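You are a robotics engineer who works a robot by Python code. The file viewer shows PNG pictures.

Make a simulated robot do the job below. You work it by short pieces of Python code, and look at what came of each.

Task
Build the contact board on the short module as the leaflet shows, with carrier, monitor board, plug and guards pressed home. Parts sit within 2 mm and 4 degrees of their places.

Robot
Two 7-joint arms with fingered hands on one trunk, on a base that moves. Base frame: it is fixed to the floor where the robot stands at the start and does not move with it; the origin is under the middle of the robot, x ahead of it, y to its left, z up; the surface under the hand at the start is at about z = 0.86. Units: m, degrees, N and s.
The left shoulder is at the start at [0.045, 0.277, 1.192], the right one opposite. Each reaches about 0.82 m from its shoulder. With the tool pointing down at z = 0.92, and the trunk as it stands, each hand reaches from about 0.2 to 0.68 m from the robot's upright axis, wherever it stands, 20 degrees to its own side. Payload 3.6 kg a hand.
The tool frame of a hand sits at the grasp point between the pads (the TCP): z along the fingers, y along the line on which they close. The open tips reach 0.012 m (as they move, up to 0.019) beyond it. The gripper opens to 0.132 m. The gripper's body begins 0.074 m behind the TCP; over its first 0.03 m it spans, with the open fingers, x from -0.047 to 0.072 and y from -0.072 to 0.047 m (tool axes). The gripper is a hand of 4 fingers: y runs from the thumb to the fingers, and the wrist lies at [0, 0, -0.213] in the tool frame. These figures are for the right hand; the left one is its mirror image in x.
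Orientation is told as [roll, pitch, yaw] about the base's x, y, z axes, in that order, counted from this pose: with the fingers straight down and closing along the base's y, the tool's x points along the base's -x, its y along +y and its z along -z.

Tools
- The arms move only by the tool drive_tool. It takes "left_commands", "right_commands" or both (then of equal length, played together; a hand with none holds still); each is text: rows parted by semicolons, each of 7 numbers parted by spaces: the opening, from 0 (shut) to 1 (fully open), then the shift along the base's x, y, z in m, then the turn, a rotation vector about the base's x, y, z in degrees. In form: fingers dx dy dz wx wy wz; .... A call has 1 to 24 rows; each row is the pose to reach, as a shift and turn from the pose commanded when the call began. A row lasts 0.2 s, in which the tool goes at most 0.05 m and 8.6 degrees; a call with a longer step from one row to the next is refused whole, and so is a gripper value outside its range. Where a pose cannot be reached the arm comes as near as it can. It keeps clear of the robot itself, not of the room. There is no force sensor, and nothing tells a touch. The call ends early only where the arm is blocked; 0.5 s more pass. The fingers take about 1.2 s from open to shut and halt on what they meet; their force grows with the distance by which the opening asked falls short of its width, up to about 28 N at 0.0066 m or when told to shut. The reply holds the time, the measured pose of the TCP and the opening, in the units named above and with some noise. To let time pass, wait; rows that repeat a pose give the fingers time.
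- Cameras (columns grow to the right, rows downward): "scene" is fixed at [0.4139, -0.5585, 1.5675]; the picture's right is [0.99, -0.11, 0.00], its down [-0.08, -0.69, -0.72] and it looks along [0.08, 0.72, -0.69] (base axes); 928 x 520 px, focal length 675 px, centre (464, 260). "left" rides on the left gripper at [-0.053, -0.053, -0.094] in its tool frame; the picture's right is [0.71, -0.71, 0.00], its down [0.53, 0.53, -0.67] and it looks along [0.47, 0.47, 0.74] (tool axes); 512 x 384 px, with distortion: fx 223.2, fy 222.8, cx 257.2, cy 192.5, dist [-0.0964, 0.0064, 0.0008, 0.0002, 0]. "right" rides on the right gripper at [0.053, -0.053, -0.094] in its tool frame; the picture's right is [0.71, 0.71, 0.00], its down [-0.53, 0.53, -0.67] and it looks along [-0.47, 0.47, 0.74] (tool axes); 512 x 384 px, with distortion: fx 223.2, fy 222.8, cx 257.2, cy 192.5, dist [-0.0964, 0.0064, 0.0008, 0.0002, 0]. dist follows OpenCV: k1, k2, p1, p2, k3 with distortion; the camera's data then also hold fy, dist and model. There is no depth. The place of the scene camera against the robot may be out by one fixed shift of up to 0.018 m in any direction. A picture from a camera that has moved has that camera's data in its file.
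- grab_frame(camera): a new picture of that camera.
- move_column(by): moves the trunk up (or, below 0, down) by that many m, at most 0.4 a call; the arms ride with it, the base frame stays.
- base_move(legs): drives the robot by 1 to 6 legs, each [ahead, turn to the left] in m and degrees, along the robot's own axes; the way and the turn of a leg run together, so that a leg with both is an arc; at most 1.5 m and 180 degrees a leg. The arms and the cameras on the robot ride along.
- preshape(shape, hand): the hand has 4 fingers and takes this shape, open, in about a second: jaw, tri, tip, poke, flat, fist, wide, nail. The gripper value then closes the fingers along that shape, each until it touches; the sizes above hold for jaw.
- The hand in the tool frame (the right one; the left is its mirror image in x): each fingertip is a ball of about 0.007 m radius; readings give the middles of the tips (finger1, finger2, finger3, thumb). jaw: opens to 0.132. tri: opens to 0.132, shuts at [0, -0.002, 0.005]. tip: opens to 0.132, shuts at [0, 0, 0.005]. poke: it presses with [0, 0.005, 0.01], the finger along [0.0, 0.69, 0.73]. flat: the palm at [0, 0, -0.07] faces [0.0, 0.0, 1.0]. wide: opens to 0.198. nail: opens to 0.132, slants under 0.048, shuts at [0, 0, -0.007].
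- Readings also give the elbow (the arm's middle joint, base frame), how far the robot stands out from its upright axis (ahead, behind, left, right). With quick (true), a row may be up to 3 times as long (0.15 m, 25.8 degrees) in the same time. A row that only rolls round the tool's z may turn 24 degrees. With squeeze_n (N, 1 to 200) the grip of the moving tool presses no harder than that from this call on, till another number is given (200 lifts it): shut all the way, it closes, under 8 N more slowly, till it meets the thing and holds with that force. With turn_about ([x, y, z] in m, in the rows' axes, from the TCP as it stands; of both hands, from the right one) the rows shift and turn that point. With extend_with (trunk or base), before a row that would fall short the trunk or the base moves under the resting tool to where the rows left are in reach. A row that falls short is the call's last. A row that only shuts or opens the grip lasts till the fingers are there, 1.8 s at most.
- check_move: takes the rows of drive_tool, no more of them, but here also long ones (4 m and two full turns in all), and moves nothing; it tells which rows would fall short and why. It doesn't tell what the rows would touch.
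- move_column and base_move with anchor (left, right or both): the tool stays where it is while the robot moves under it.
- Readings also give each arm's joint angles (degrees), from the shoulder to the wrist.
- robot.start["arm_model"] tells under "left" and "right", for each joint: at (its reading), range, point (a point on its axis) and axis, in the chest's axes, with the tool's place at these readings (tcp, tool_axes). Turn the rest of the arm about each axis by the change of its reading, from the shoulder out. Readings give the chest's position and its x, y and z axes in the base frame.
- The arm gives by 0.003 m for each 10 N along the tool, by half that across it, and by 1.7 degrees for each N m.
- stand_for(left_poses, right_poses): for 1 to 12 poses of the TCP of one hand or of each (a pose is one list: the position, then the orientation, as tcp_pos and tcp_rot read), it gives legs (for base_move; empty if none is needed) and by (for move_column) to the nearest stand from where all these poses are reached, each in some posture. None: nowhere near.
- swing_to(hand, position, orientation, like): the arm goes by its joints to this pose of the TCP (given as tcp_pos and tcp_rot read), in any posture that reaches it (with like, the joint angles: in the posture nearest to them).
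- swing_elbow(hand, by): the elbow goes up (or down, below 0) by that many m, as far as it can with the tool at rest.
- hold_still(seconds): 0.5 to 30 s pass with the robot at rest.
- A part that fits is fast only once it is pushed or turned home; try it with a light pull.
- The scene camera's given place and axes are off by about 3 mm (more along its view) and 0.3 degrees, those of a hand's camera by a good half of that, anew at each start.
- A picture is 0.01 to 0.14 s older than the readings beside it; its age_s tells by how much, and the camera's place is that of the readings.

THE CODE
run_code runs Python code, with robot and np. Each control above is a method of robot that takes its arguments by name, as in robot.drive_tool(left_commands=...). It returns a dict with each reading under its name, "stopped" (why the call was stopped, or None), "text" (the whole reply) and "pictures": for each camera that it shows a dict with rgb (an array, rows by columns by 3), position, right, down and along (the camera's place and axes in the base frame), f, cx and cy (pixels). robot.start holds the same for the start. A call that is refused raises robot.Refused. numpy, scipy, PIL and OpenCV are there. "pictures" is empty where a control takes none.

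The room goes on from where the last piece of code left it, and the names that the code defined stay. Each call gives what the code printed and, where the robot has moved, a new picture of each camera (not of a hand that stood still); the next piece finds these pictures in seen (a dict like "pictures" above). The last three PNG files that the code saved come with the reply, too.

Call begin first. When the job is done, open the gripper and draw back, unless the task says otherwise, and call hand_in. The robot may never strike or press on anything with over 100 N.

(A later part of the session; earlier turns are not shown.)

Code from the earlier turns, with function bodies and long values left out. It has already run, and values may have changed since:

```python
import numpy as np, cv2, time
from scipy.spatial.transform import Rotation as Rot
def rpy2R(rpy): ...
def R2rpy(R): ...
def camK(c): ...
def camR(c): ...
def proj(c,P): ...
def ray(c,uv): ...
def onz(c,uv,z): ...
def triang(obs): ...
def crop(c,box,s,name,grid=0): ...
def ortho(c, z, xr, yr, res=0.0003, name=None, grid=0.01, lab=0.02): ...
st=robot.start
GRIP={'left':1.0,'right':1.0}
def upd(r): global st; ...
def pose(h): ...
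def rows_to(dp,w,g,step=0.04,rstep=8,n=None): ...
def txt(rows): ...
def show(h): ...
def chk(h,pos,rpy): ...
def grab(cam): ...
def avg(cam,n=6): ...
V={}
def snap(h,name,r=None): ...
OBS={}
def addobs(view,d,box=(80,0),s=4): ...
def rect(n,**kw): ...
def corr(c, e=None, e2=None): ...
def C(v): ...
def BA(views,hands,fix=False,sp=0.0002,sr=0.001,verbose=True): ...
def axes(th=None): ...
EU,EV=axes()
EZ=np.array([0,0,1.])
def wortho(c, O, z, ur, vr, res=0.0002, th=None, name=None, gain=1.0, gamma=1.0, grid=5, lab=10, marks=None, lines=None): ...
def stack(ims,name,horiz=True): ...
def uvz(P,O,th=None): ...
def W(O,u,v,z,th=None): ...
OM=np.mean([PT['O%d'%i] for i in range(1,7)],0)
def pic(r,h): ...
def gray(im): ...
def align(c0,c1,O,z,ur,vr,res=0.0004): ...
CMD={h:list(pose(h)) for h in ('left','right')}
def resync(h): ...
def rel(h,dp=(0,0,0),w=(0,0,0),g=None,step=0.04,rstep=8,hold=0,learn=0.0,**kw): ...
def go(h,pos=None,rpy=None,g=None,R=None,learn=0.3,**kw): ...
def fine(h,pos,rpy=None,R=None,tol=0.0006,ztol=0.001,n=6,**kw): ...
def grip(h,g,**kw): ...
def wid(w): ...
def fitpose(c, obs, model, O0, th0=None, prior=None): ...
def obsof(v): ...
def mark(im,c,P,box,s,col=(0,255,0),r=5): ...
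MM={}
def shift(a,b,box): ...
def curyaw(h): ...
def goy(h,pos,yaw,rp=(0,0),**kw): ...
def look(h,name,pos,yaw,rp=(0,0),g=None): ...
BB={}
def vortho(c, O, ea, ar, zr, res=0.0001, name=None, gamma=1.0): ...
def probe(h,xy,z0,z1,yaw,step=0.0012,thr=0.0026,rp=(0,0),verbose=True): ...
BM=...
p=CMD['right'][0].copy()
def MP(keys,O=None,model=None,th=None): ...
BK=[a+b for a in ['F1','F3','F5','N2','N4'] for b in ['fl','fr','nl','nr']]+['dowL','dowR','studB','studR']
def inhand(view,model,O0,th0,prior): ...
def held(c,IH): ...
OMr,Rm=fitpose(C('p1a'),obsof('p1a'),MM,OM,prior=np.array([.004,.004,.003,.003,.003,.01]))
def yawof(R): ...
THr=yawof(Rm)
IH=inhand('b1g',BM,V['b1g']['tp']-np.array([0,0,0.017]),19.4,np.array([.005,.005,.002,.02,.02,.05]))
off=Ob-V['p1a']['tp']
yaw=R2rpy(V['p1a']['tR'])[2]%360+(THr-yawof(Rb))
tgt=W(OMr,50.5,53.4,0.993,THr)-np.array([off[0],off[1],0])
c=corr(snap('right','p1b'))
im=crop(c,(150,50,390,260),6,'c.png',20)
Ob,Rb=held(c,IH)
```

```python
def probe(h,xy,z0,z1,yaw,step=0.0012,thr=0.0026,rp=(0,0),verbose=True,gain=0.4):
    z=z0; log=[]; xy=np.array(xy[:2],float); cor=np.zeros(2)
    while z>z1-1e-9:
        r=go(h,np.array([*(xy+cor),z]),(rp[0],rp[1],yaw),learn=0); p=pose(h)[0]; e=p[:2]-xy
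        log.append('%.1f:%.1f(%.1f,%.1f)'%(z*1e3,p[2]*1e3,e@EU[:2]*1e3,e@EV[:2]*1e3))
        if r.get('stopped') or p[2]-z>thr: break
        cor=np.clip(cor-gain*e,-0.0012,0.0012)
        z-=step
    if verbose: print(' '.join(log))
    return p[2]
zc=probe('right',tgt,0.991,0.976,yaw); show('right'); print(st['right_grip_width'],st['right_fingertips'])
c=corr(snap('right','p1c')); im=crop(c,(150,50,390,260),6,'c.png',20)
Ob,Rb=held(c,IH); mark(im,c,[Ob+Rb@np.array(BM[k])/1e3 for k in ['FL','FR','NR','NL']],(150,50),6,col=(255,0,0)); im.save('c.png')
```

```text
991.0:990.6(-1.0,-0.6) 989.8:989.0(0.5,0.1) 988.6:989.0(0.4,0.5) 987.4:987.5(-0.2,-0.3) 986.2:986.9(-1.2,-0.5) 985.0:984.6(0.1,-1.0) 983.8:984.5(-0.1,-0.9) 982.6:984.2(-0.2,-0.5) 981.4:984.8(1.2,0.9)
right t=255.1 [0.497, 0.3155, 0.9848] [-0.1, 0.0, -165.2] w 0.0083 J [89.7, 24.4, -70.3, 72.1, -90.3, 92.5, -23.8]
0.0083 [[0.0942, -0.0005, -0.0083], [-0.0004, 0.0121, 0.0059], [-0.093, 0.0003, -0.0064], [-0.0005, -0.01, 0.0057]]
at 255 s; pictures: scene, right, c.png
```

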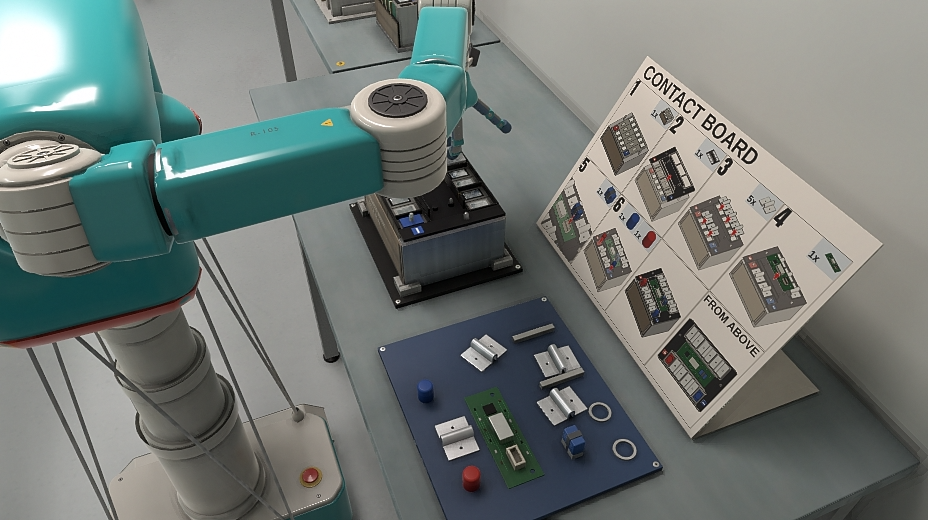

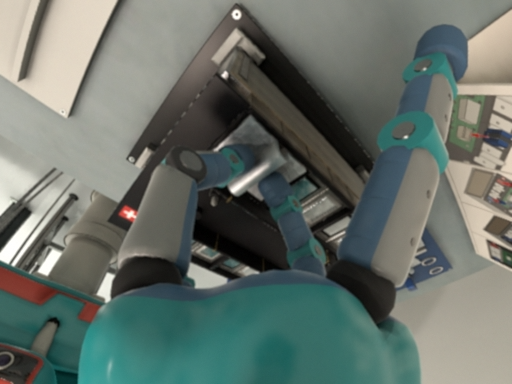

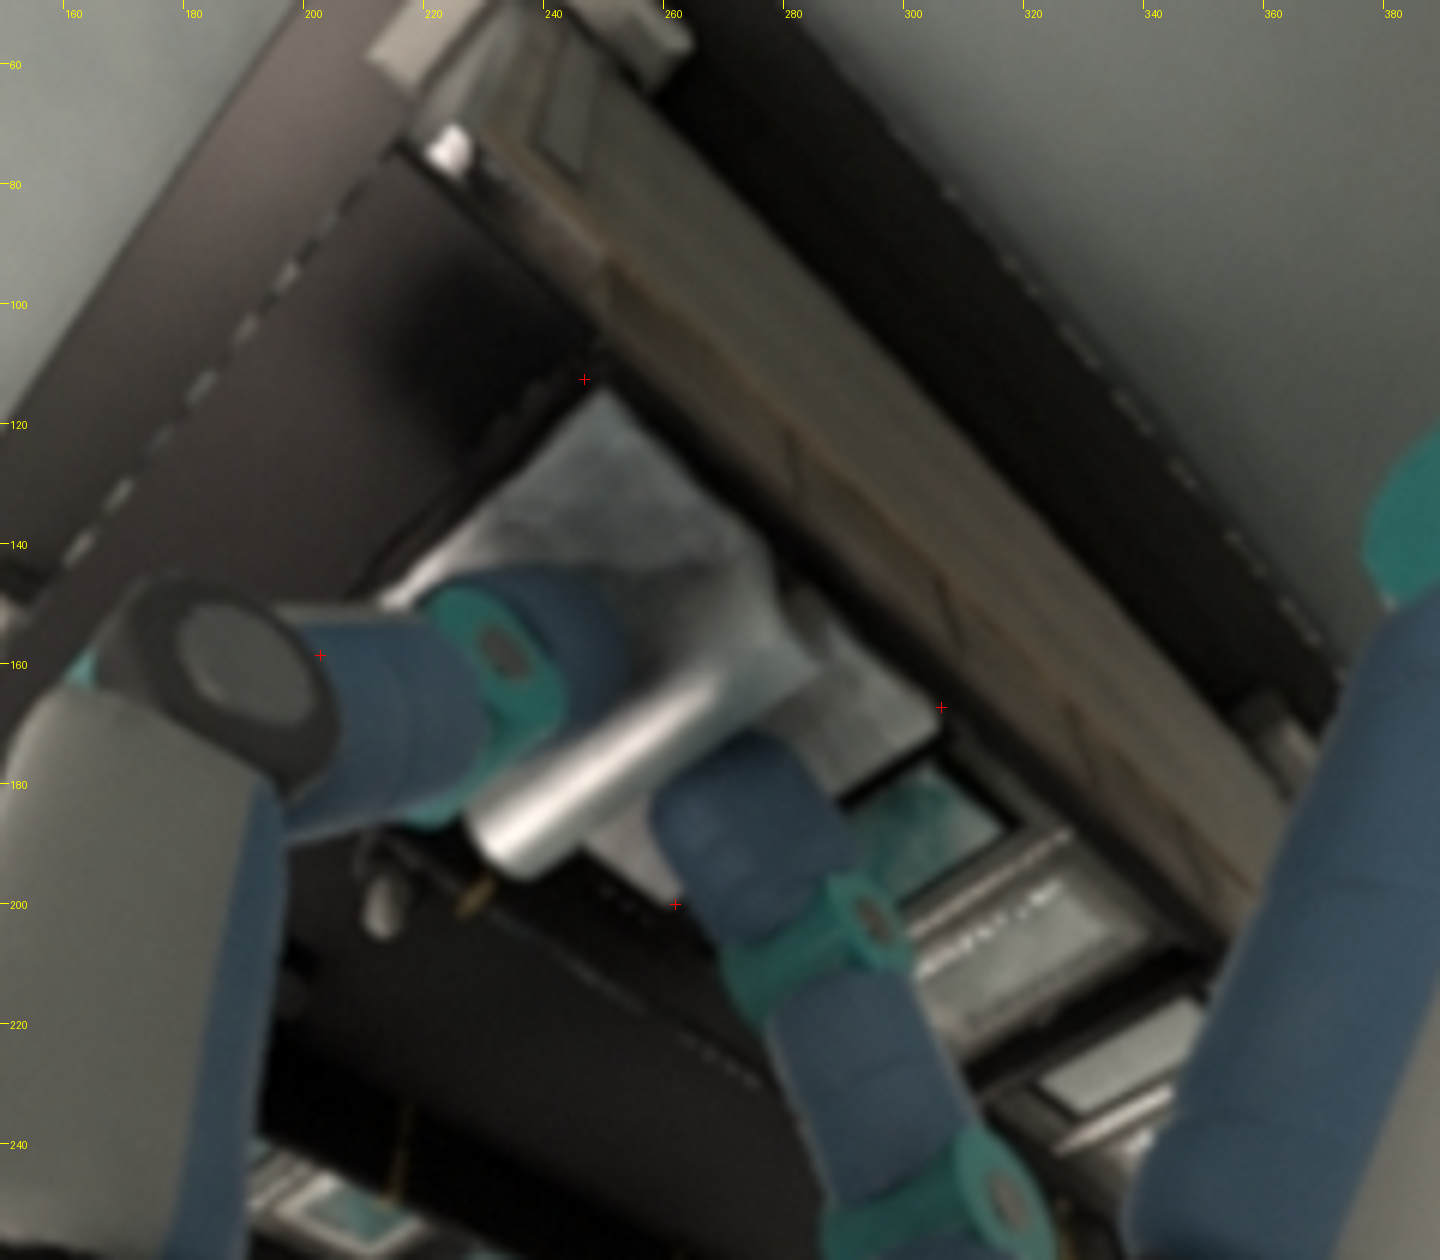

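```python
def dither(h,xy,z,yaw,pts,rp=(0,0)):
    log=[]; xy=np.array(xy[:2])
    for du,dv in pts:
        r=go(h,np.array([*(xy+(du*EU[:2]+dv*EV[:2])/1e3),z]),(rp[0],rp[1],yaw),learn=0); p=pose(h)[0]; e=p[:2]-xy
        log.append('[%.1f,%.1f]:%.1f(%.1f,%.1f)'%(du,dv,p[2]*1e3,e@EU[:2]*1e3,e@EV[:2]*1e3))
        if r.get('stopped'): break
    print(' '.join(log))
dither('right',tgt,0.9825,yaw,[(1.5,0),(0,0),(-1.5,0),(0,-1.5),(0,1.5),(0,0)])
print(st['right_grip_width'],st['right_fingertips'])
go('right',np.array([tgt[0],tgt[1],0.9845]),(0,0,yaw),learn=0)
grip('right',wid(0.020),hold=2)
rel('right',(0,0,0.02),step=0.007)
c=look('right','p1d',W(OMr,35,40,1.03),195.9,g=wid(0.09))
def winlines(u,v,a=19.25,b=24.75): return [[(u+a,v+b),(u+a,v-b),(u-a,v-b),(u-a,v+b),(u+a,v+b)]]
wortho(c,OMr,OMr[2]+0.0045,(10,90),(-30,110),0.0001,th=THr,name='a.png',gamma=0.7)
```

```text
[1.5,0.0]:984.9(1.4,0.5) [0.0,0.0]:984.7(0.3,0.1) [-1.5,0.0]:984.6(-1.8,0.1) [0.0,-1.5]:983.0(-0.3,0.0) [0.0,1.5]:983.7(0.2,1.1) [0.0,0.0]:984.0(0.2,0.8)
0.0084 [[0.0942, -0.0005, -0.0083], [0.0001, 0.0123, 0.0047], [-0.093, 0.0003, -0.0064], [-0.0005, -0.01, 0.0057]]
width 0.0191 [[0.0931, 0.0003, -0.0071], [0.0005, 0.0162, 0.0059], [-0.0897, 0.0002, -0.0044], [-0.0003, -0.0167, 0.0054]]
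right t=263.4 [0.485, 0.2946, 1.0304] [0.2, -0.1, -164.2] w 0.0905 J [92.4, 29.2, -67.6, 78.7, -86.7, 96.6, -21.7]
at 263 s; pictures: scene, right, a.png
```

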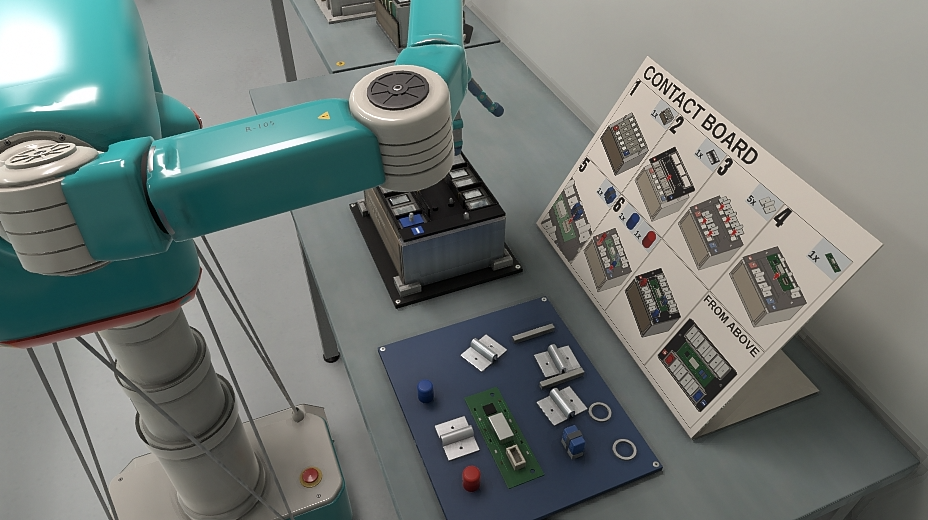

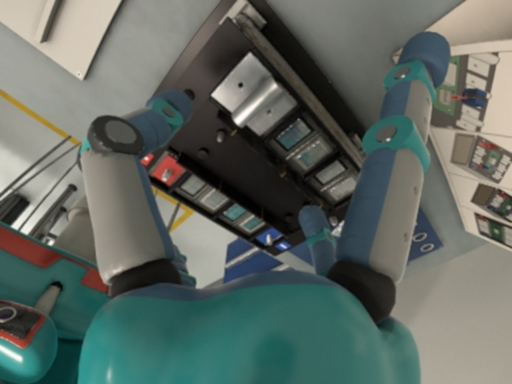

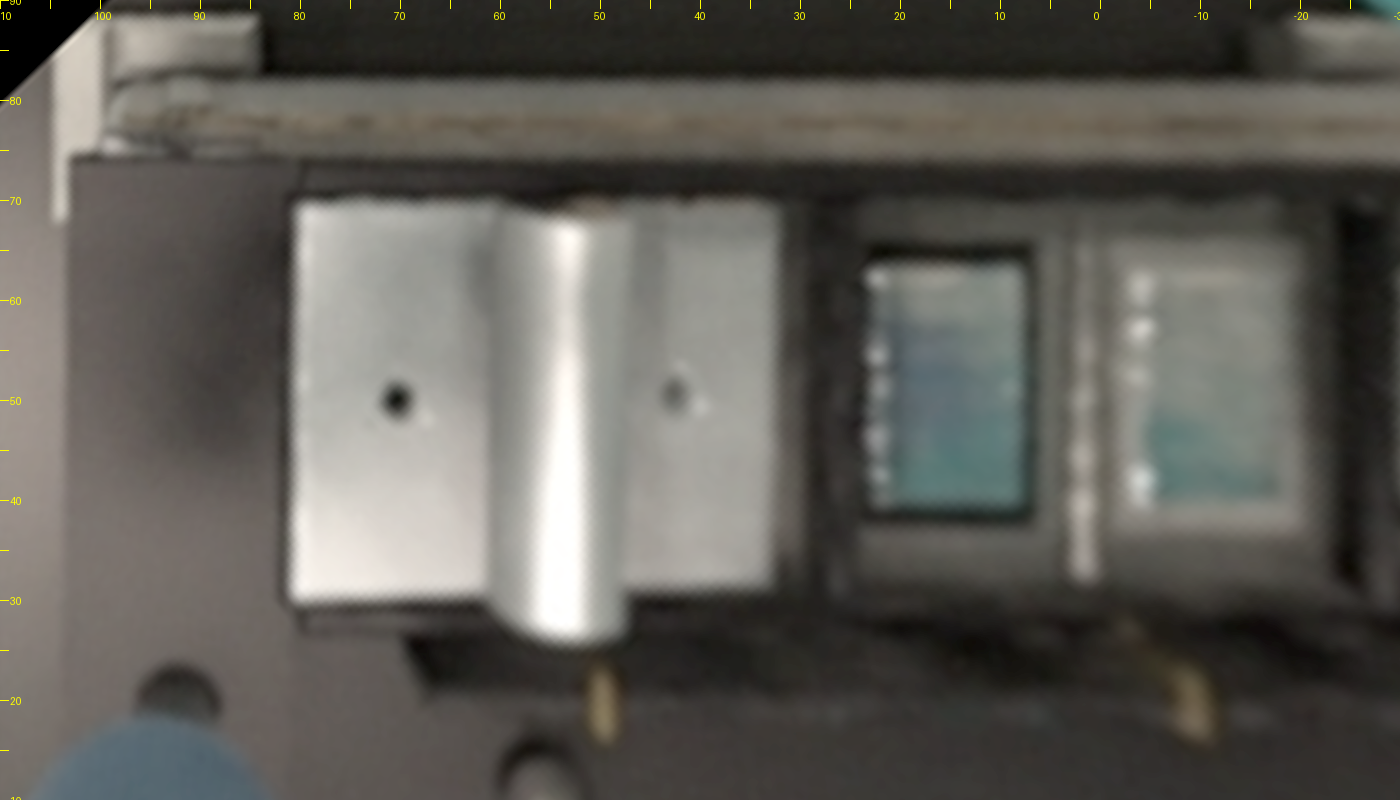

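```python
for n in ['t2','t3','b1a','b1c','b1d','b1e','b1f','b1g','p1a','p1b','p1c','p1d']:
    v=V[n]; Rc=camR(v)
    print(n,np.round(v['tR'].T@(v['position']-v['tp'])*1e3,1),np.round(Rot.from_matrix((Rc@v['tR'])@(camR(V['t2'])@V['t2']['tR']).T).as_rotvec(degrees=True),2))
c=C('p1a'); Ob,Rb=held(c,IH); print(V['p1a']['tR'].T@(Ob-V['p1a']['tp'])*1e3)
c=C('b1g'); Ob,Rb=held(c,IH); print(V['b1g']['tR'].T@(Ob-V['b1g']['tp'])*1e3)
```

```text
t2 [ 54.3 -52.9 -93.5] [0. 0. 0.]
t3 [ 52.8 -53.4 -91.8] [-0.02  0.18 -0.1 ]
b1a [ 53.5 -53.8 -92.2] [-0.01  0.04  0.02]
b1c [ 54.1 -54.2 -94.2] [-0.07  0.11 -0.13]
b1d [ 53.1 -52.4 -92.1] [-0.04  0.27 -0.07]
b1e [ 53.2 -52.3 -93. ] [ 0.11 -0.01 -0.05]
b1f [ 52.7 -52.6 -92.8] [-0.02  0.04 -0.09]
b1g [ 55.9 -52.7 -91.7] [ 0.02  0.   -0.08]
p1a [ 51.9 -51.  -92.6] [-0.07 -0.01 -0.08]
p1b [ 53.9 -53.1 -93.7] [ 0.04 -0.02 -0.08]
p1c [ 53.5 -52.1 -93.2] [ 0.05  0.11 -0.08]
p1d [ 53.1 -53.7 -93.5] [-0.13  0.19  0.04]
[-1.0164  2.3065 18.7175]
[ 2.829   0.621  19.4541]
at 263 s; pictures: none, as the robot has not moved
```

```python
c0=corr(snap('right','tmp0')); p0=pose('right')[0]; cum=np.zeros(3)
for d in [(1,0,0)]*3+[(-1,0,0)]*3+[(0,1,0)]*3+[(0,-1,0)]*3+[(20,0,0),(-20,0,0),(0,-20,0),(0,20,0)]:
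    dd=(d[0]*EU+d[1]*EV+d[2]*EZ)/1e3; cum+=np.array(d)
    r=rel('right',dd)
    if np.abs(cum).max()>10: continue
    c=corr(snap('right','tmp')); cf=dict(c0); cf['rgb']=c['rgb']
    a=align(c0,cf,OMr,OMr[2]+0.004,(10,85),(-20,85),0.0003)
    f=lambda x: np.round([x@EU*1e3,x@EV*1e3,x[2]*1e3],1)
    print(cum,'true',-a[:2],'read',f(pose('right')[0]-p0),'cam',f(c['position']-c0['position']))
```

```text
[1. 0. 0.] true [0.73 0.15] read [ 0.1  2.2 -0.3] cam [ 1.5 -0.2 -0. ]
[2. 0. 0.] true [ 1.23 -0.33] read [1.7 3.  0. ] cam [ 2.3  0.1 -1.4]
Traceback (most recent call last):
  File "code45", line 8, in <module>
    a=align(c0,cf,OMr,OMr[2]+0.004,(10,85),(-20,85),0.0003)
  File "code10", line 9, in align
    cc,M=cv2.findTransformECC(a,b,M,cv2.MOTION_EUCLIDEAN,(3,200,1e-6),None,5)
         ~~~~~~~~~~~~~~~~~~~~^^^^^^^^^^^^^^^^^^^^^^^^^^^^^^^^^^^^^^^^^^^^^^^^
cv2.error: OpenCV(4.12.0) /io/opencv/modules/video/src/ecc.cpp:589: error: (-7:Iterations do not converge) The algorithm stopped before its convergence. The correlation is going to be minimized. Images may be uncorrelated or non-overlapped in function 'findTransformECC'
at 265 s; pictures: scene, right
```

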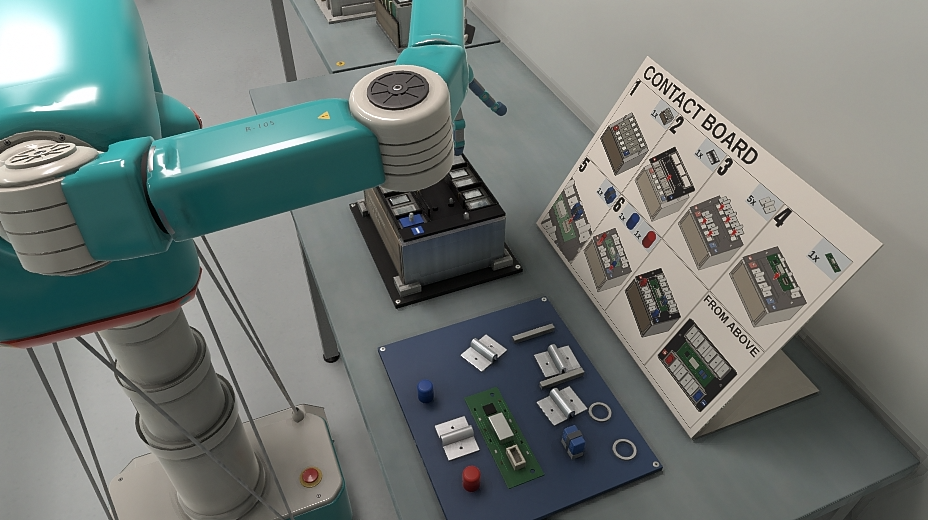

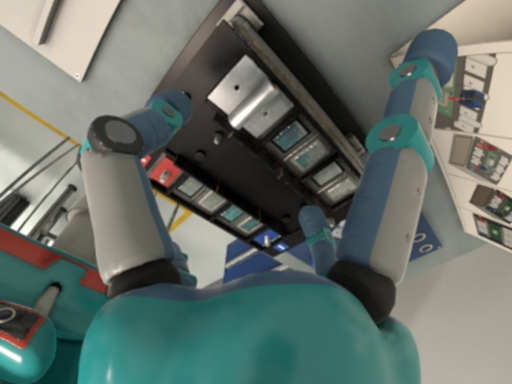

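```python
def subpix(Rm):
    i,j=np.unravel_index(np.argmax(Rm),Rm.shape); di=dj=0
    if 0<i<Rm.shape[0]-1: di=0.5*(Rm[i-1,j]-Rm[i+1,j])/(Rm[i-1,j]-2*Rm[i,j]+Rm[i+1,j])
    if 0<j<Rm.shape[1]-1: dj=0.5*(Rm[i,j-1]-Rm[i,j+1])/(Rm[i,j-1]-2*Rm[i,j]+Rm[i,j+1])
    return i+di,j+dj,Rm[i,j]
def hp(a,s=8): return cv2.GaussianBlur(a,(0,0),0.7)-cv2.GaussianBlur(a,(0,0),s)
def align(c0,c1,O,z,ur,vr,res=0.0002,m=6,th=None):
    a=hp(gray(wortho(c0,O,z,(ur[0]-m,ur[1]+m),(vr[0]-m,vr[1]+m),res,th=th,grid=0))); b=hp(gray(wortho(c1,O,z,(ur[0]-m,ur[1]+m),(vr[0]-m,vr[1]+m),res,th=th,grid=0)))
    k=int(round(m/1e3/res)); i,j,cc=subpix(cv2.matchTemplate(b,a[k:-k,k:-k],cv2.TM_CCOEFF_NORMED))
    return np.round([-(i-k)*res*1e3,-(j-k)*res*1e3,cc],2)
cum=np.array([3.,0,0])
for d in [(0,0,0)]+[(-1,0,0)]*3+[(0,1,0)]*3+[(0,-1,0)]*3+[(20,0,0),(-20,0,0),(0,-20,0),(0,20,0),(0,0,20),(0,0,-20)]:
    dd=(d[0]*EU+d[1]*EV+d[2]*EZ)/1e3; cum+=np.array(d)
    r=rel('right',dd,hold=1)
    if np.abs(cum).max()>10: continue
    c=corr(snap('right','tmp')); cf=dict(c0); cf['rgb']=c['rgb']
    a=align(c0,cf,OMr,OMr[2]+0.004,(25,80),(-20,85))
    f=lambda x: np.round([x@EU*1e3,x@EV*1e3,x[2]*1e3],1)
    print(cum,'true',-a,'read',f(pose('right')[0]-p0),'cam',f(c['position']-c0['position']))
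```

```text
[3. 0. 0.] true [ 2.94 -0.56 -0.94] read [1.7 1.5 0.3] cam [ 2.6 -0.5 -0.8]
[2. 0. 0.] true [ 2.2  -0.99 -0.92] read [ 2.8  1.5 -0.5] cam [ 2.4 -1.7 -1.3]
[1. 0. 0.] true [ 0.4  -1.14 -0.92] read [0.7 0.1 0.7] cam [ 0.9 -0.8 -1.1]
[0. 0. 0.] true [-0.   -1.65 -0.95] read [-0.8 -1.4  0. ] cam [ 0.1 -1.3 -0.9]
[0. 1. 0.] true [ 0.11 -0.2  -0.95] read [-0.2  2.   0.2] cam [ 0.4 -0.5 -1.1]
[0. 2. 0.] true [-0.02  0.43 -0.94] read [-0.3  2.6  0.1] cam [ 0.2  0.  -1.1]
[0. 3. 0.] true [-0.1   1.66 -0.95] read [ 0.2  3.5 -0.6] cam [ 1.   2.4 -0.7]
[0. 2. 0.] true [ 0.37  0.99 -0.91] read [ 0.2  2.3 -1.1] cam [ 0.1  0.8 -1.4]
[0. 1. 0.] true [-0.14  0.28 -0.93] read [ 0.1  2.3 -0.7] cam [ 0.3  0.  -0.9]
[0. 0. 0.] true [-0.3  -1.28 -0.93] read [-1.  -1.  -0.1] cam [ 0.2 -2.  -0. ]
[0. 0. 0.] true [ 0.66  0.44 -0.92] read [-0.   1.7 -1.2] cam [-0.2  0.1 -1.5]
[0. 0. 0.] true [-0.08 -1.79 -0.93] read [ 0.2 -0.4  0.5] cam [ 0.1 -1.7  1.1]
[0. 0. 0.] true [-0.79 -1.55 -0.95] read [-1.1  0.3 -0.1] cam [-0.2 -1.4 -0.5]
at 275 s; pictures: scene, right
```

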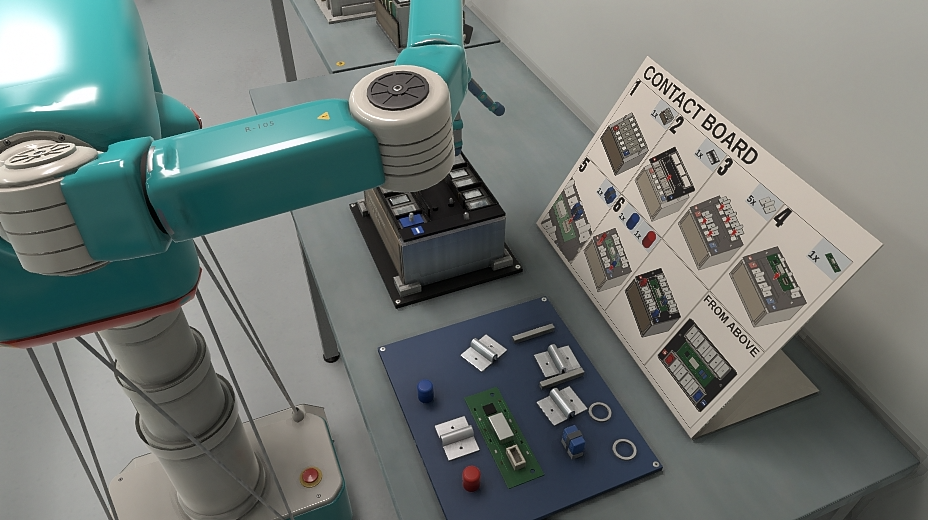

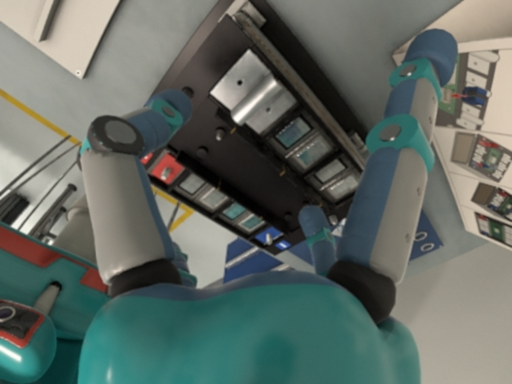

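```python
CT={}; CRt={}
for h in ('left','right'):
    vs=[v for n,v in V.items() if v.get('hand')==h and n not in('b1g',)]
    CT[h]=np.median([v['tR'].T@(v['position']-v['tp']) for v in vs],0)
    CRt[h]=Rot.from_matrix([camR(v)@v['tR'] for v in vs]).mean().as_matrix()
    print(h,len(vs),CT[h])
def tcpcam(v):
    h=v['hand']; R=camR(v).T@CRt[h]; return v['position']-R@CT[h],R
def sync(h,name='tmp',k=0.7):
    snap(h,name); p,R=tcpcam(V[name]); p2,R2=pose(h)
    pm=0.8*p+0.2*p2
    CMD[h][0]=CMD[h][0]+k*(pm-CMD[h][0])
    CMD[h][1]=Rot.from_rotvec(k*Rot.from_matrix(R@CMD[h][1].T).as_rotvec()).as_matrix()@CMD[h][1]
    return pm
def aim(h,pos,yaw,n=3,tol=0.0005,name='tmp',rp=(0,0),**kw):
    for i in range(n):
        go(h,pos,(rp[0],rp[1],yaw),learn=0,hold=1,**kw); p=sync(h,name,k=0.8 if i==0 else 0.5); e=p-pos
        if np.linalg.norm(e[:2])<tol and abs(e[2])<0.001: break
    print('aim',i+1,'err uvz',np.round([e@EU*1e3,e@EV*1e3,e[2]*1e3],1),'yaw %.1f'%(R2rpy(tcpcam(V[name])[1])[2]%360)); return corr(V[name])
yaw=THr+180
tgt=W(OMr,50.5,53.2,0.997,THr)
go('right',tgt+np.array([0,0,0.01]),(0,0,yaw),g=wid(0.022),hold=2,learn=0)
aim('right',tgt,yaw)
go('right',np.array([tgt[0],tgt[1],0.9845]),(0,0,yaw),learn=0,step=0.004); show('right')
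grip('right',wid(0.0085),hold=3)
c=corr(snap('right','p1e')); im=crop(c,(150,50,390,260),6,'c.png',20); show('right')
```

```text
left 19 [-0.0529 -0.0525 -0.0931]
right 20 [ 0.0532 -0.0528 -0.0931]
aim 3 err uvz [ 1.1 -0.7  0.2] yaw 196.1
right t=280.2 [0.4953, 0.3113, 0.984] [0.0, 0.2, -164.2] w 0.0225 J [89.6, 25.3, -70.6, 73.7, -90.2, 92.1, -24.1]
width 0.0093 [[0.0824, 0.0001, 0.0011], [-0.0001, 0.0065, 0.0023], [-0.081, -0.0008, 0.0009], [0.0002, -0.0058, 0.0028]]
right t=282.3 [0.4941, 0.3113, 0.9855] [0.0, 0.2, -164.2] w 0.0093 J [89.7, 25.3, -70.5, 73.7, -90.1, 92.1, -24.1]
at 282 s; pictures: scene, right, c.png
```

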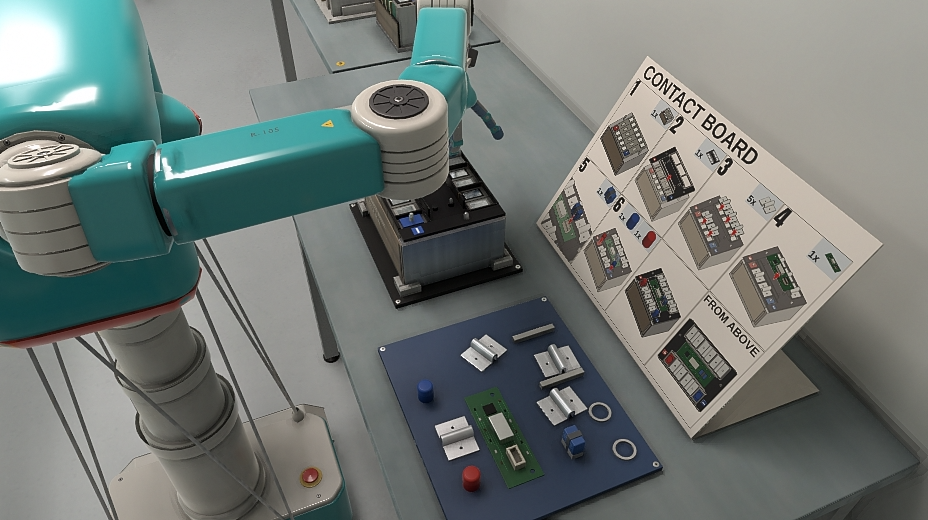

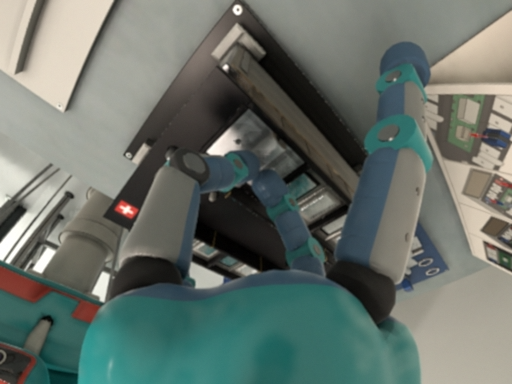

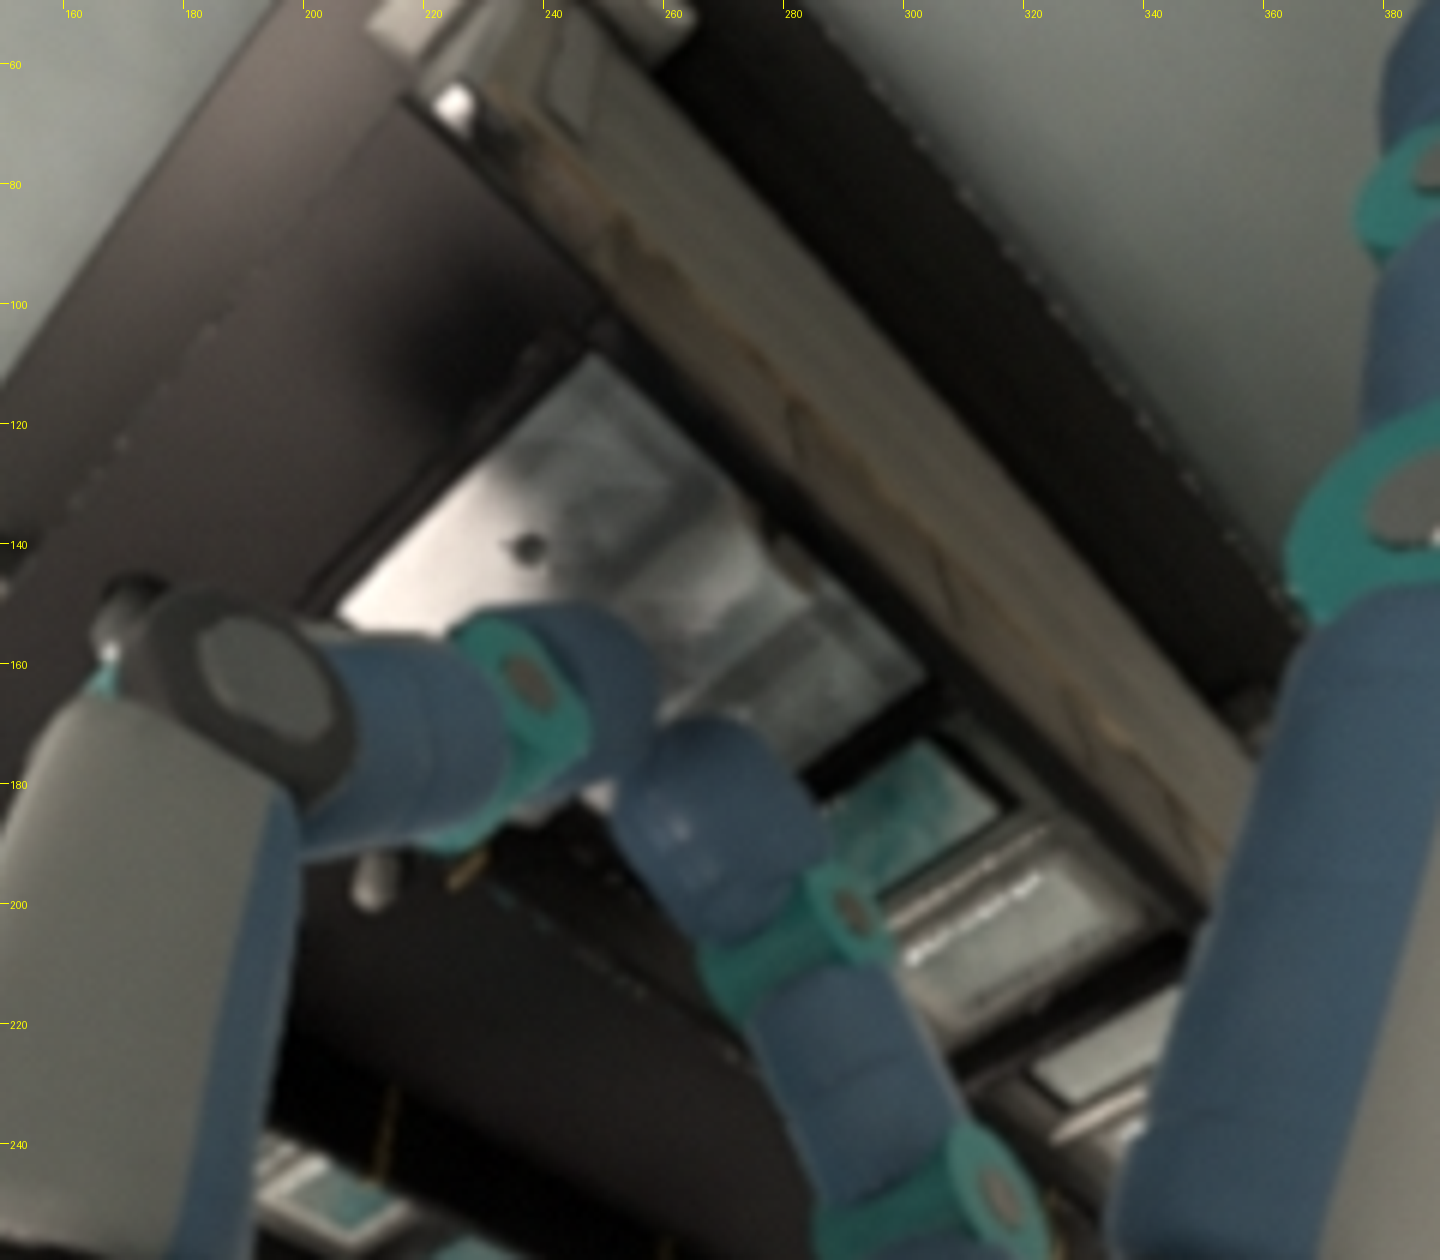

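```python
GRIP['right']=wid(0.022)
rel('right',(0,0,0.004),hold=2); rel('right',(0,0,0.02),step=0.01)
c=look('right','q0',W(OMr,15,20,1.04),195.9,g=1.0)
wortho(c,OMr,OMr[2]+0.0045,(10,90),(-30,110),0.0001,th=THr,name='a.png',gamma=0.7)
c=look('right','q1',W(OMr,10,-10,1.04),105.9)
c=look('right','q2',W(OMr,0,30,1.04),285.9)
wortho(C('q1'),OMr,OMr[2]+0.0045,(10,90),(-30,110),0.0001,th=THr,name='b.png',gamma=0.7)
wortho(C('q2'),OMr,OMr[2]+0.0045,(10,90),(-30,110),0.0001,th=THr,name='c.png',gamma=0.7)
```

```text
right t=285.8 [0.4689, 0.269, 1.0399] [0.1, 0.2, -164.2] w 0.1311 J [91.6, 34.8, -66.7, 87.9, -85.1, 97.0, -17.8]
right t=289.2 [0.4743, 0.24, 1.0376] [0.2, -0.1, 105.6] w 0.1306 J [91.7, 40.4, -68.9, 92.1, -82.6, 95.0, 71.2]
right t=295.5 [0.454, 0.2766, 1.0414] [0.0, 0.2, -74.3] w 0.1306 J [90.4, 33.4, -64.2, 90.0, -86.1, 98.7, -104.7]
at 295 s; pictures: scene, right, a.png, b.png, c.png
```

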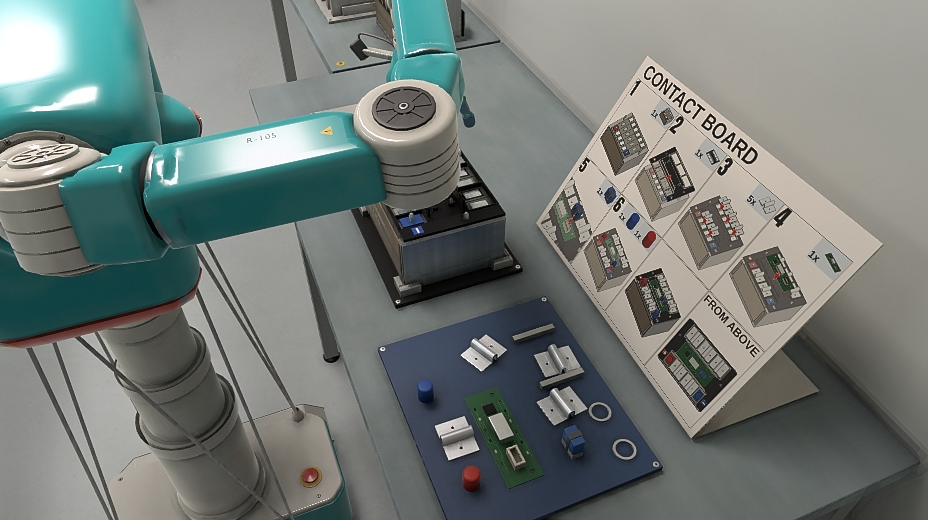

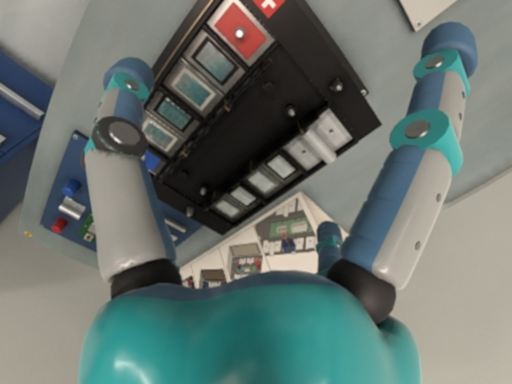

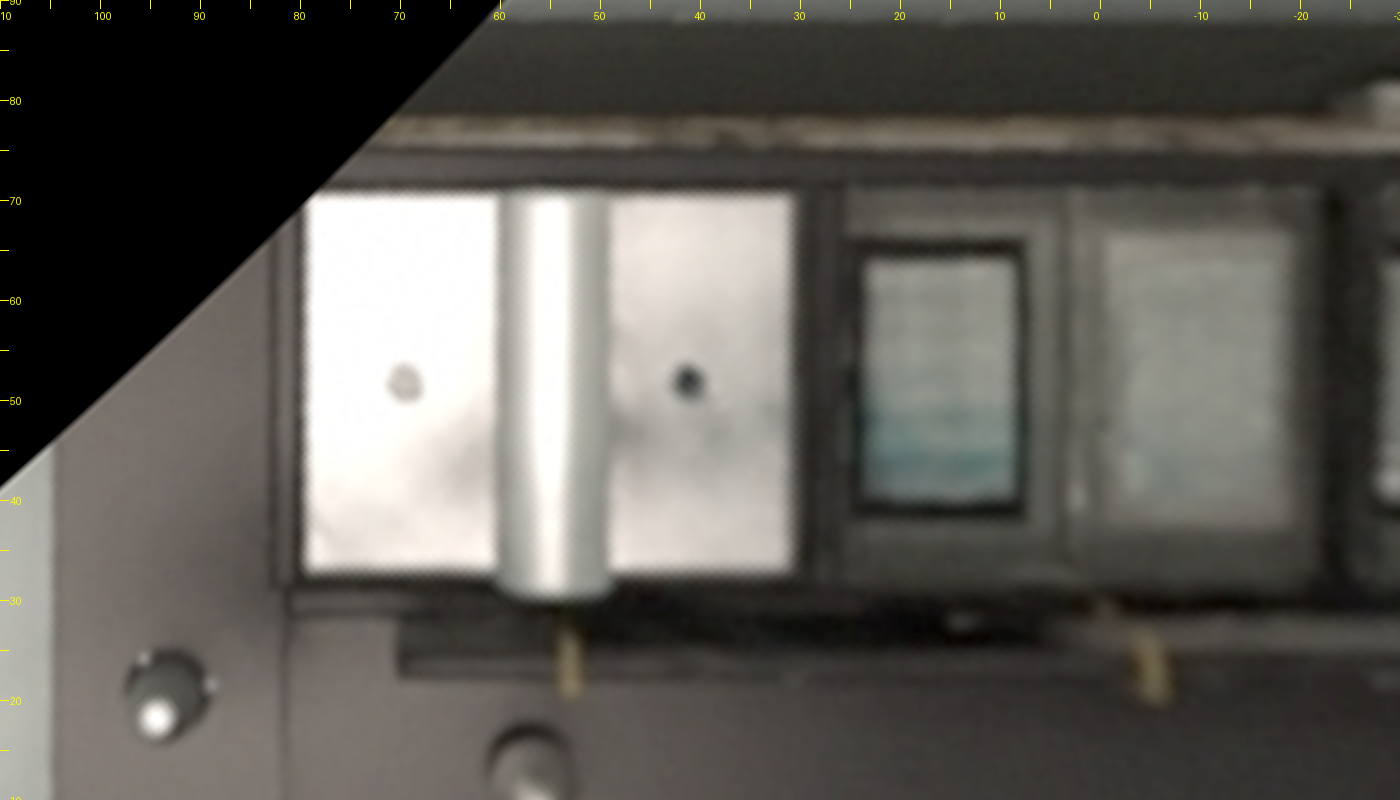

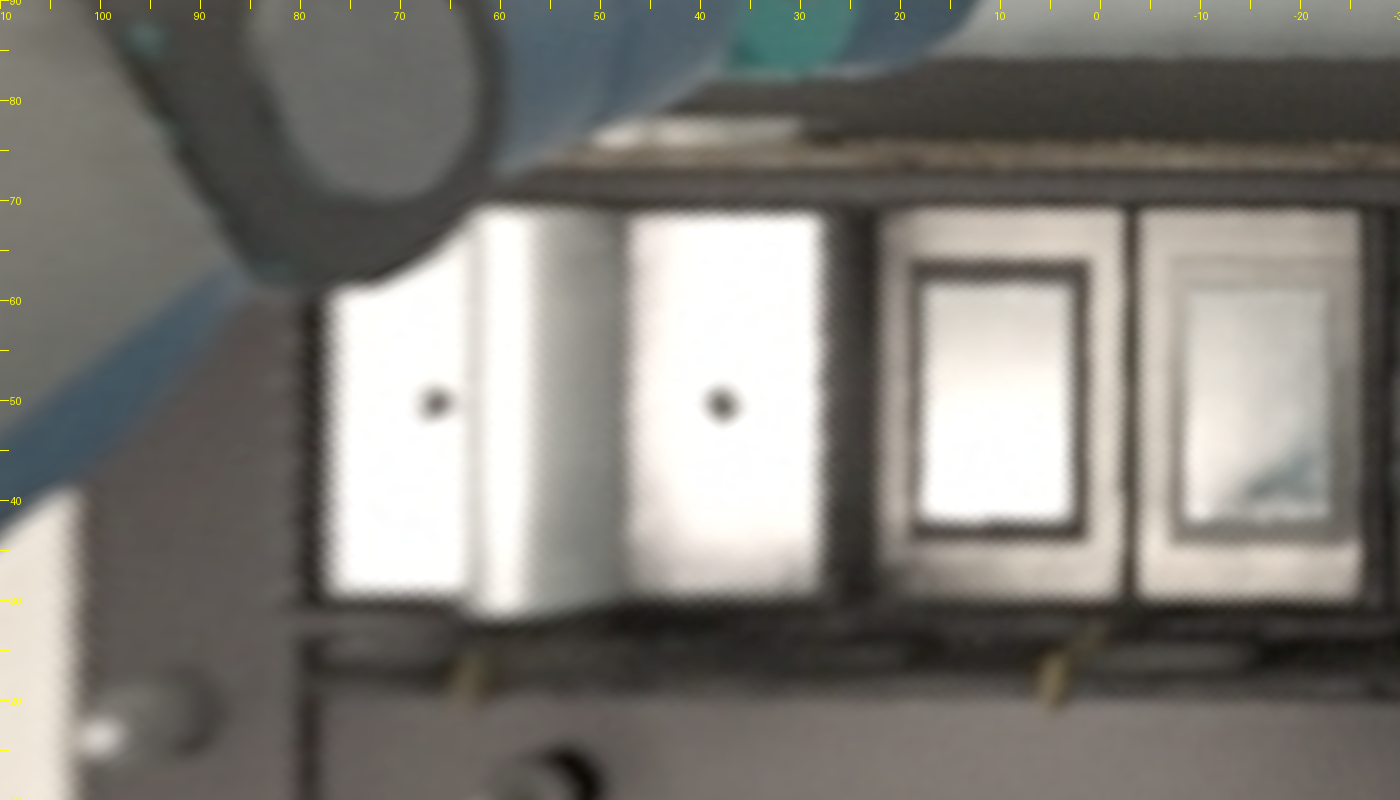

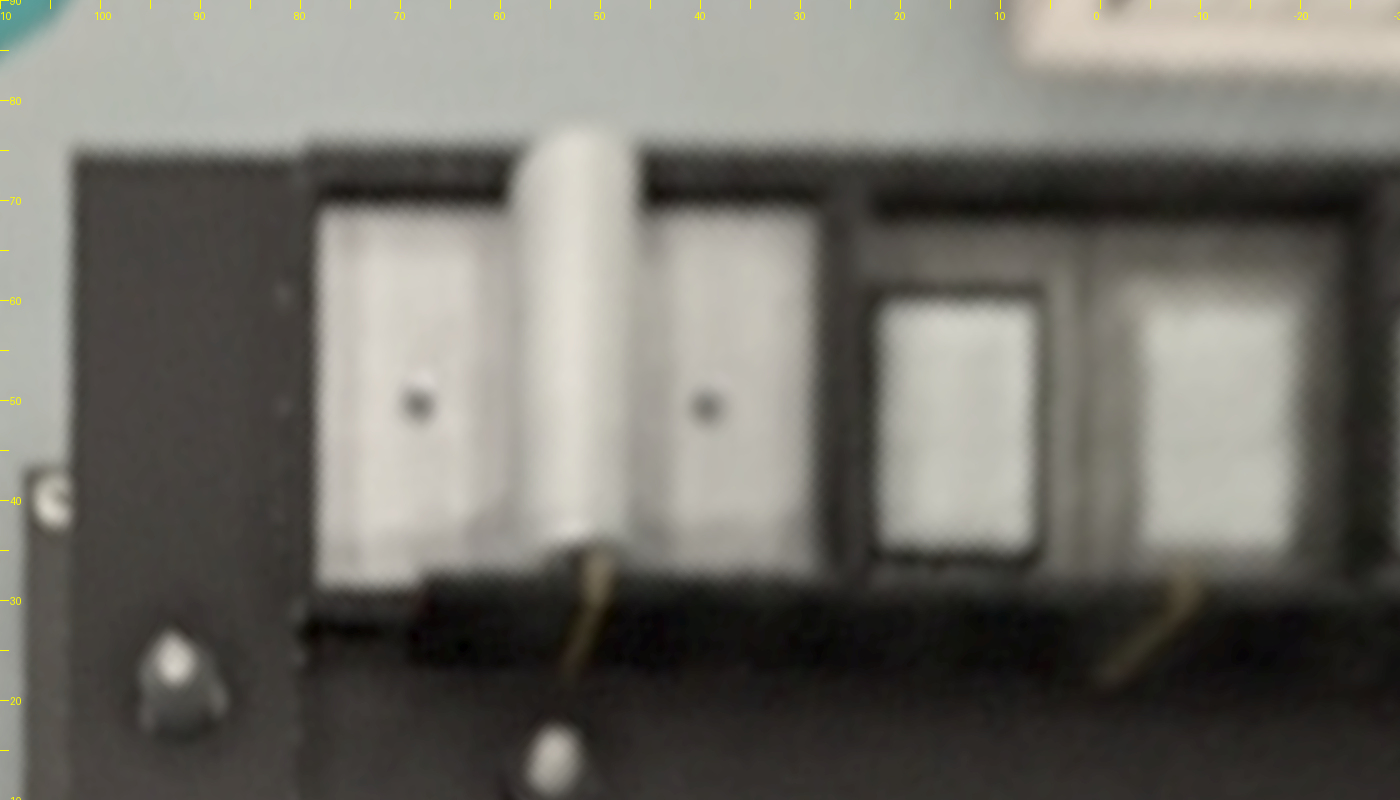

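```python
OMr=W(OMr,0.3,0.3,OMr[2],THr)
def holefit(c,b,th,name=None):
    # find the two dark holes of a busbar lying near b (hump along direction th)
    res=0.0001; im=wortho(c,b,b[2],(-30,30),(-32,32),res,th=th,grid=0); g=gray(im)
    d=cv2.GaussianBlur(g,(0,0),22)-cv2.GaussianBlur(g,(0,0),7); out=[]
    for v in (14.5,-14.5):
        r0,q0=300,int((32-v)*10); sub=d[r0-45:r0+46,q0-45:q0+46]; i,j,m=subpix(sub)
        out.append((30-(r0-45+i)/10,32-(q0-45+j)/10,m))
    o=np.array(out); ctr=o[:,:2].mean(0); dv=o[0,:2]-o[1,:2]; dth=np.degrees(np.arctan2(-dv[0],dv[1]))
    print('holes',np.round(o,1).tolist(),'ctr',np.round(ctr,1),'dist %.1f dth %.1f'%(np.linalg.norm(dv),dth))
    if name: wortho(c,b,b[2],(-30,30),(-32,32),res,th=th,marks=[tuple(x[:2]) for x in out],name=name)
    return W(b,ctr[0],ctr[1],b[2],th),th+dth
def pickbar(i,yaw):
    b,ang=BB[i]; b=b.copy(); b[2]=0.8672; th=yaw-180
    p=CMD['right'][0].copy(); p[2]=max(p[2],1.04); go('right',p,learn=0)
    goy('right',np.array([b[0],b[1],1.03]),yaw,g=wid(0.05),learn=0.3)
    c=aim('right',b+np.array([0,0,0.05]),yaw,n=1,step=0.03)
    b2,th2=holefit(c,b,th,'a.png'); return b2,th2
b,th=pickbar(2,129.2); print(b,th)
```

```text
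aim 1 err uvz [-0.3  0.3 -0.4] yaw 129.2
holes [[0.6, 15.6, 118.4], [0.6, -12.9, 110.2]] ctr [0.6 1.3] dist 28.6 dth -0.0
[0.5117 0.002  0.8672] -50.83213920547914
at 302 s; pictures: scene, right, a.png
```

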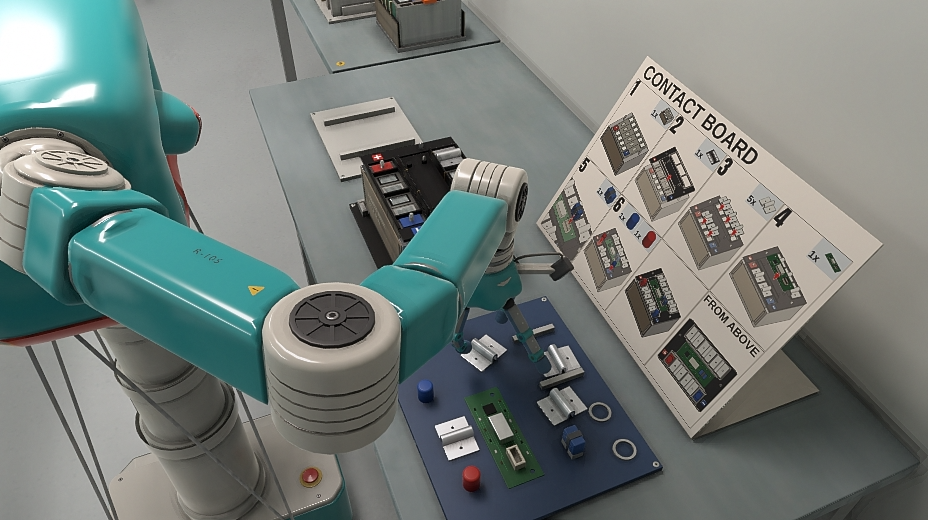

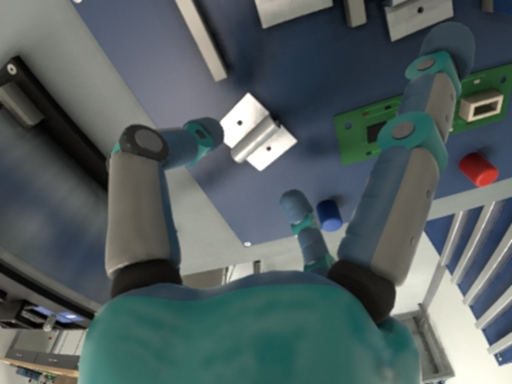

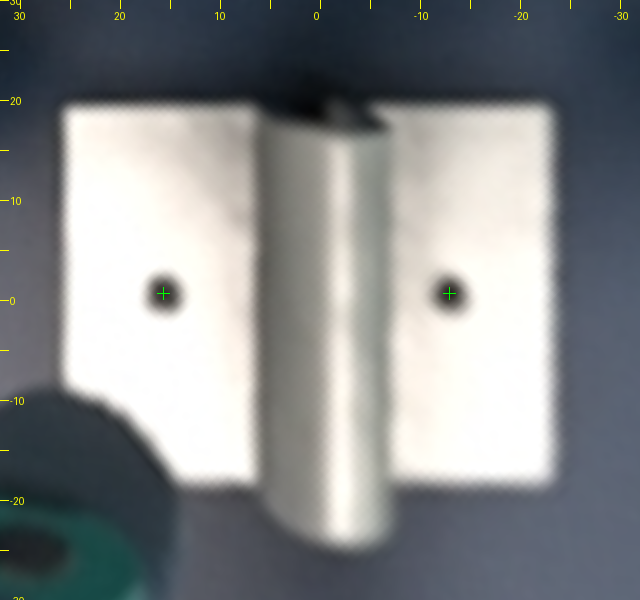

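```python
def grabbar(b,th,name):
    yaw=(th+180)%360; b=W(b,-0.4,-0.4,b[2],th)
    go('right',np.array([b[0],b[1],0.893]),(0,0,yaw),g=wid(0.022),step=0.01,learn=0,hold=2)
    sync('right',k=0.5)
    go('right',np.array([b[0],b[1],0.8828]),(0,0,yaw),step=0.004,learn=0,hold=1); p=sync('right',k=0); print('at',p,st['right_tcp_pos'])
    GRIP['right']=0.035
    rows=[[0.035,0,0,0],[0.035,0,0,0.002],[0.035,0,0,0.009],[0.035,0,0,0.017]]
    r=upd(robot.drive_tool(right_commands=txt([x+[0,0,0] for x in rows]),squeeze_n=12)); CMD['right'][0][2]+=0.017
    print(st['right_grip_width'],st['right_fingertips'])
    snap('right',name+'firm')
    return lighten(name)
def lighten(name,w=0.008):
    rel('right',g=wid(w),hold=2)
    for i in range(12):
        f=st['right_fingertips']
        if f[0][0]>0.089 and f[2][0]<-0.089: break
        rel('right',(0,0,0.001*(-1)**i),hold=3)
    print(i,st['right_grip_width'],st['right_fingertips'])
    upd(robot.hold_still(seconds=0.5))
    c=corr(snap('right',name)); crop(c,(200,95,320,215),8,'c.png',20); return c
c=grabbar(b,th,'b2')
```

```text
at [0.512  0.0019 0.8836] [0.511, 0.0018, 0.884]
0.0108 [[0.0895, -0.0003, -0.0028], [-0.0001, 0.009, 0.0038], [-0.088, -0.0002, -0.0032], [0.0002, -0.0102, 0.0033]]
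11 0.0097 [[0.0766, 0.0007, 0.0031], [0.0001, 0.0101, 0.0051], [-0.0759, 0.0, 0.0031], [-0.0005, -0.0101, 0.0031]]
at 319 s; pictures: scene, right, c.png
```

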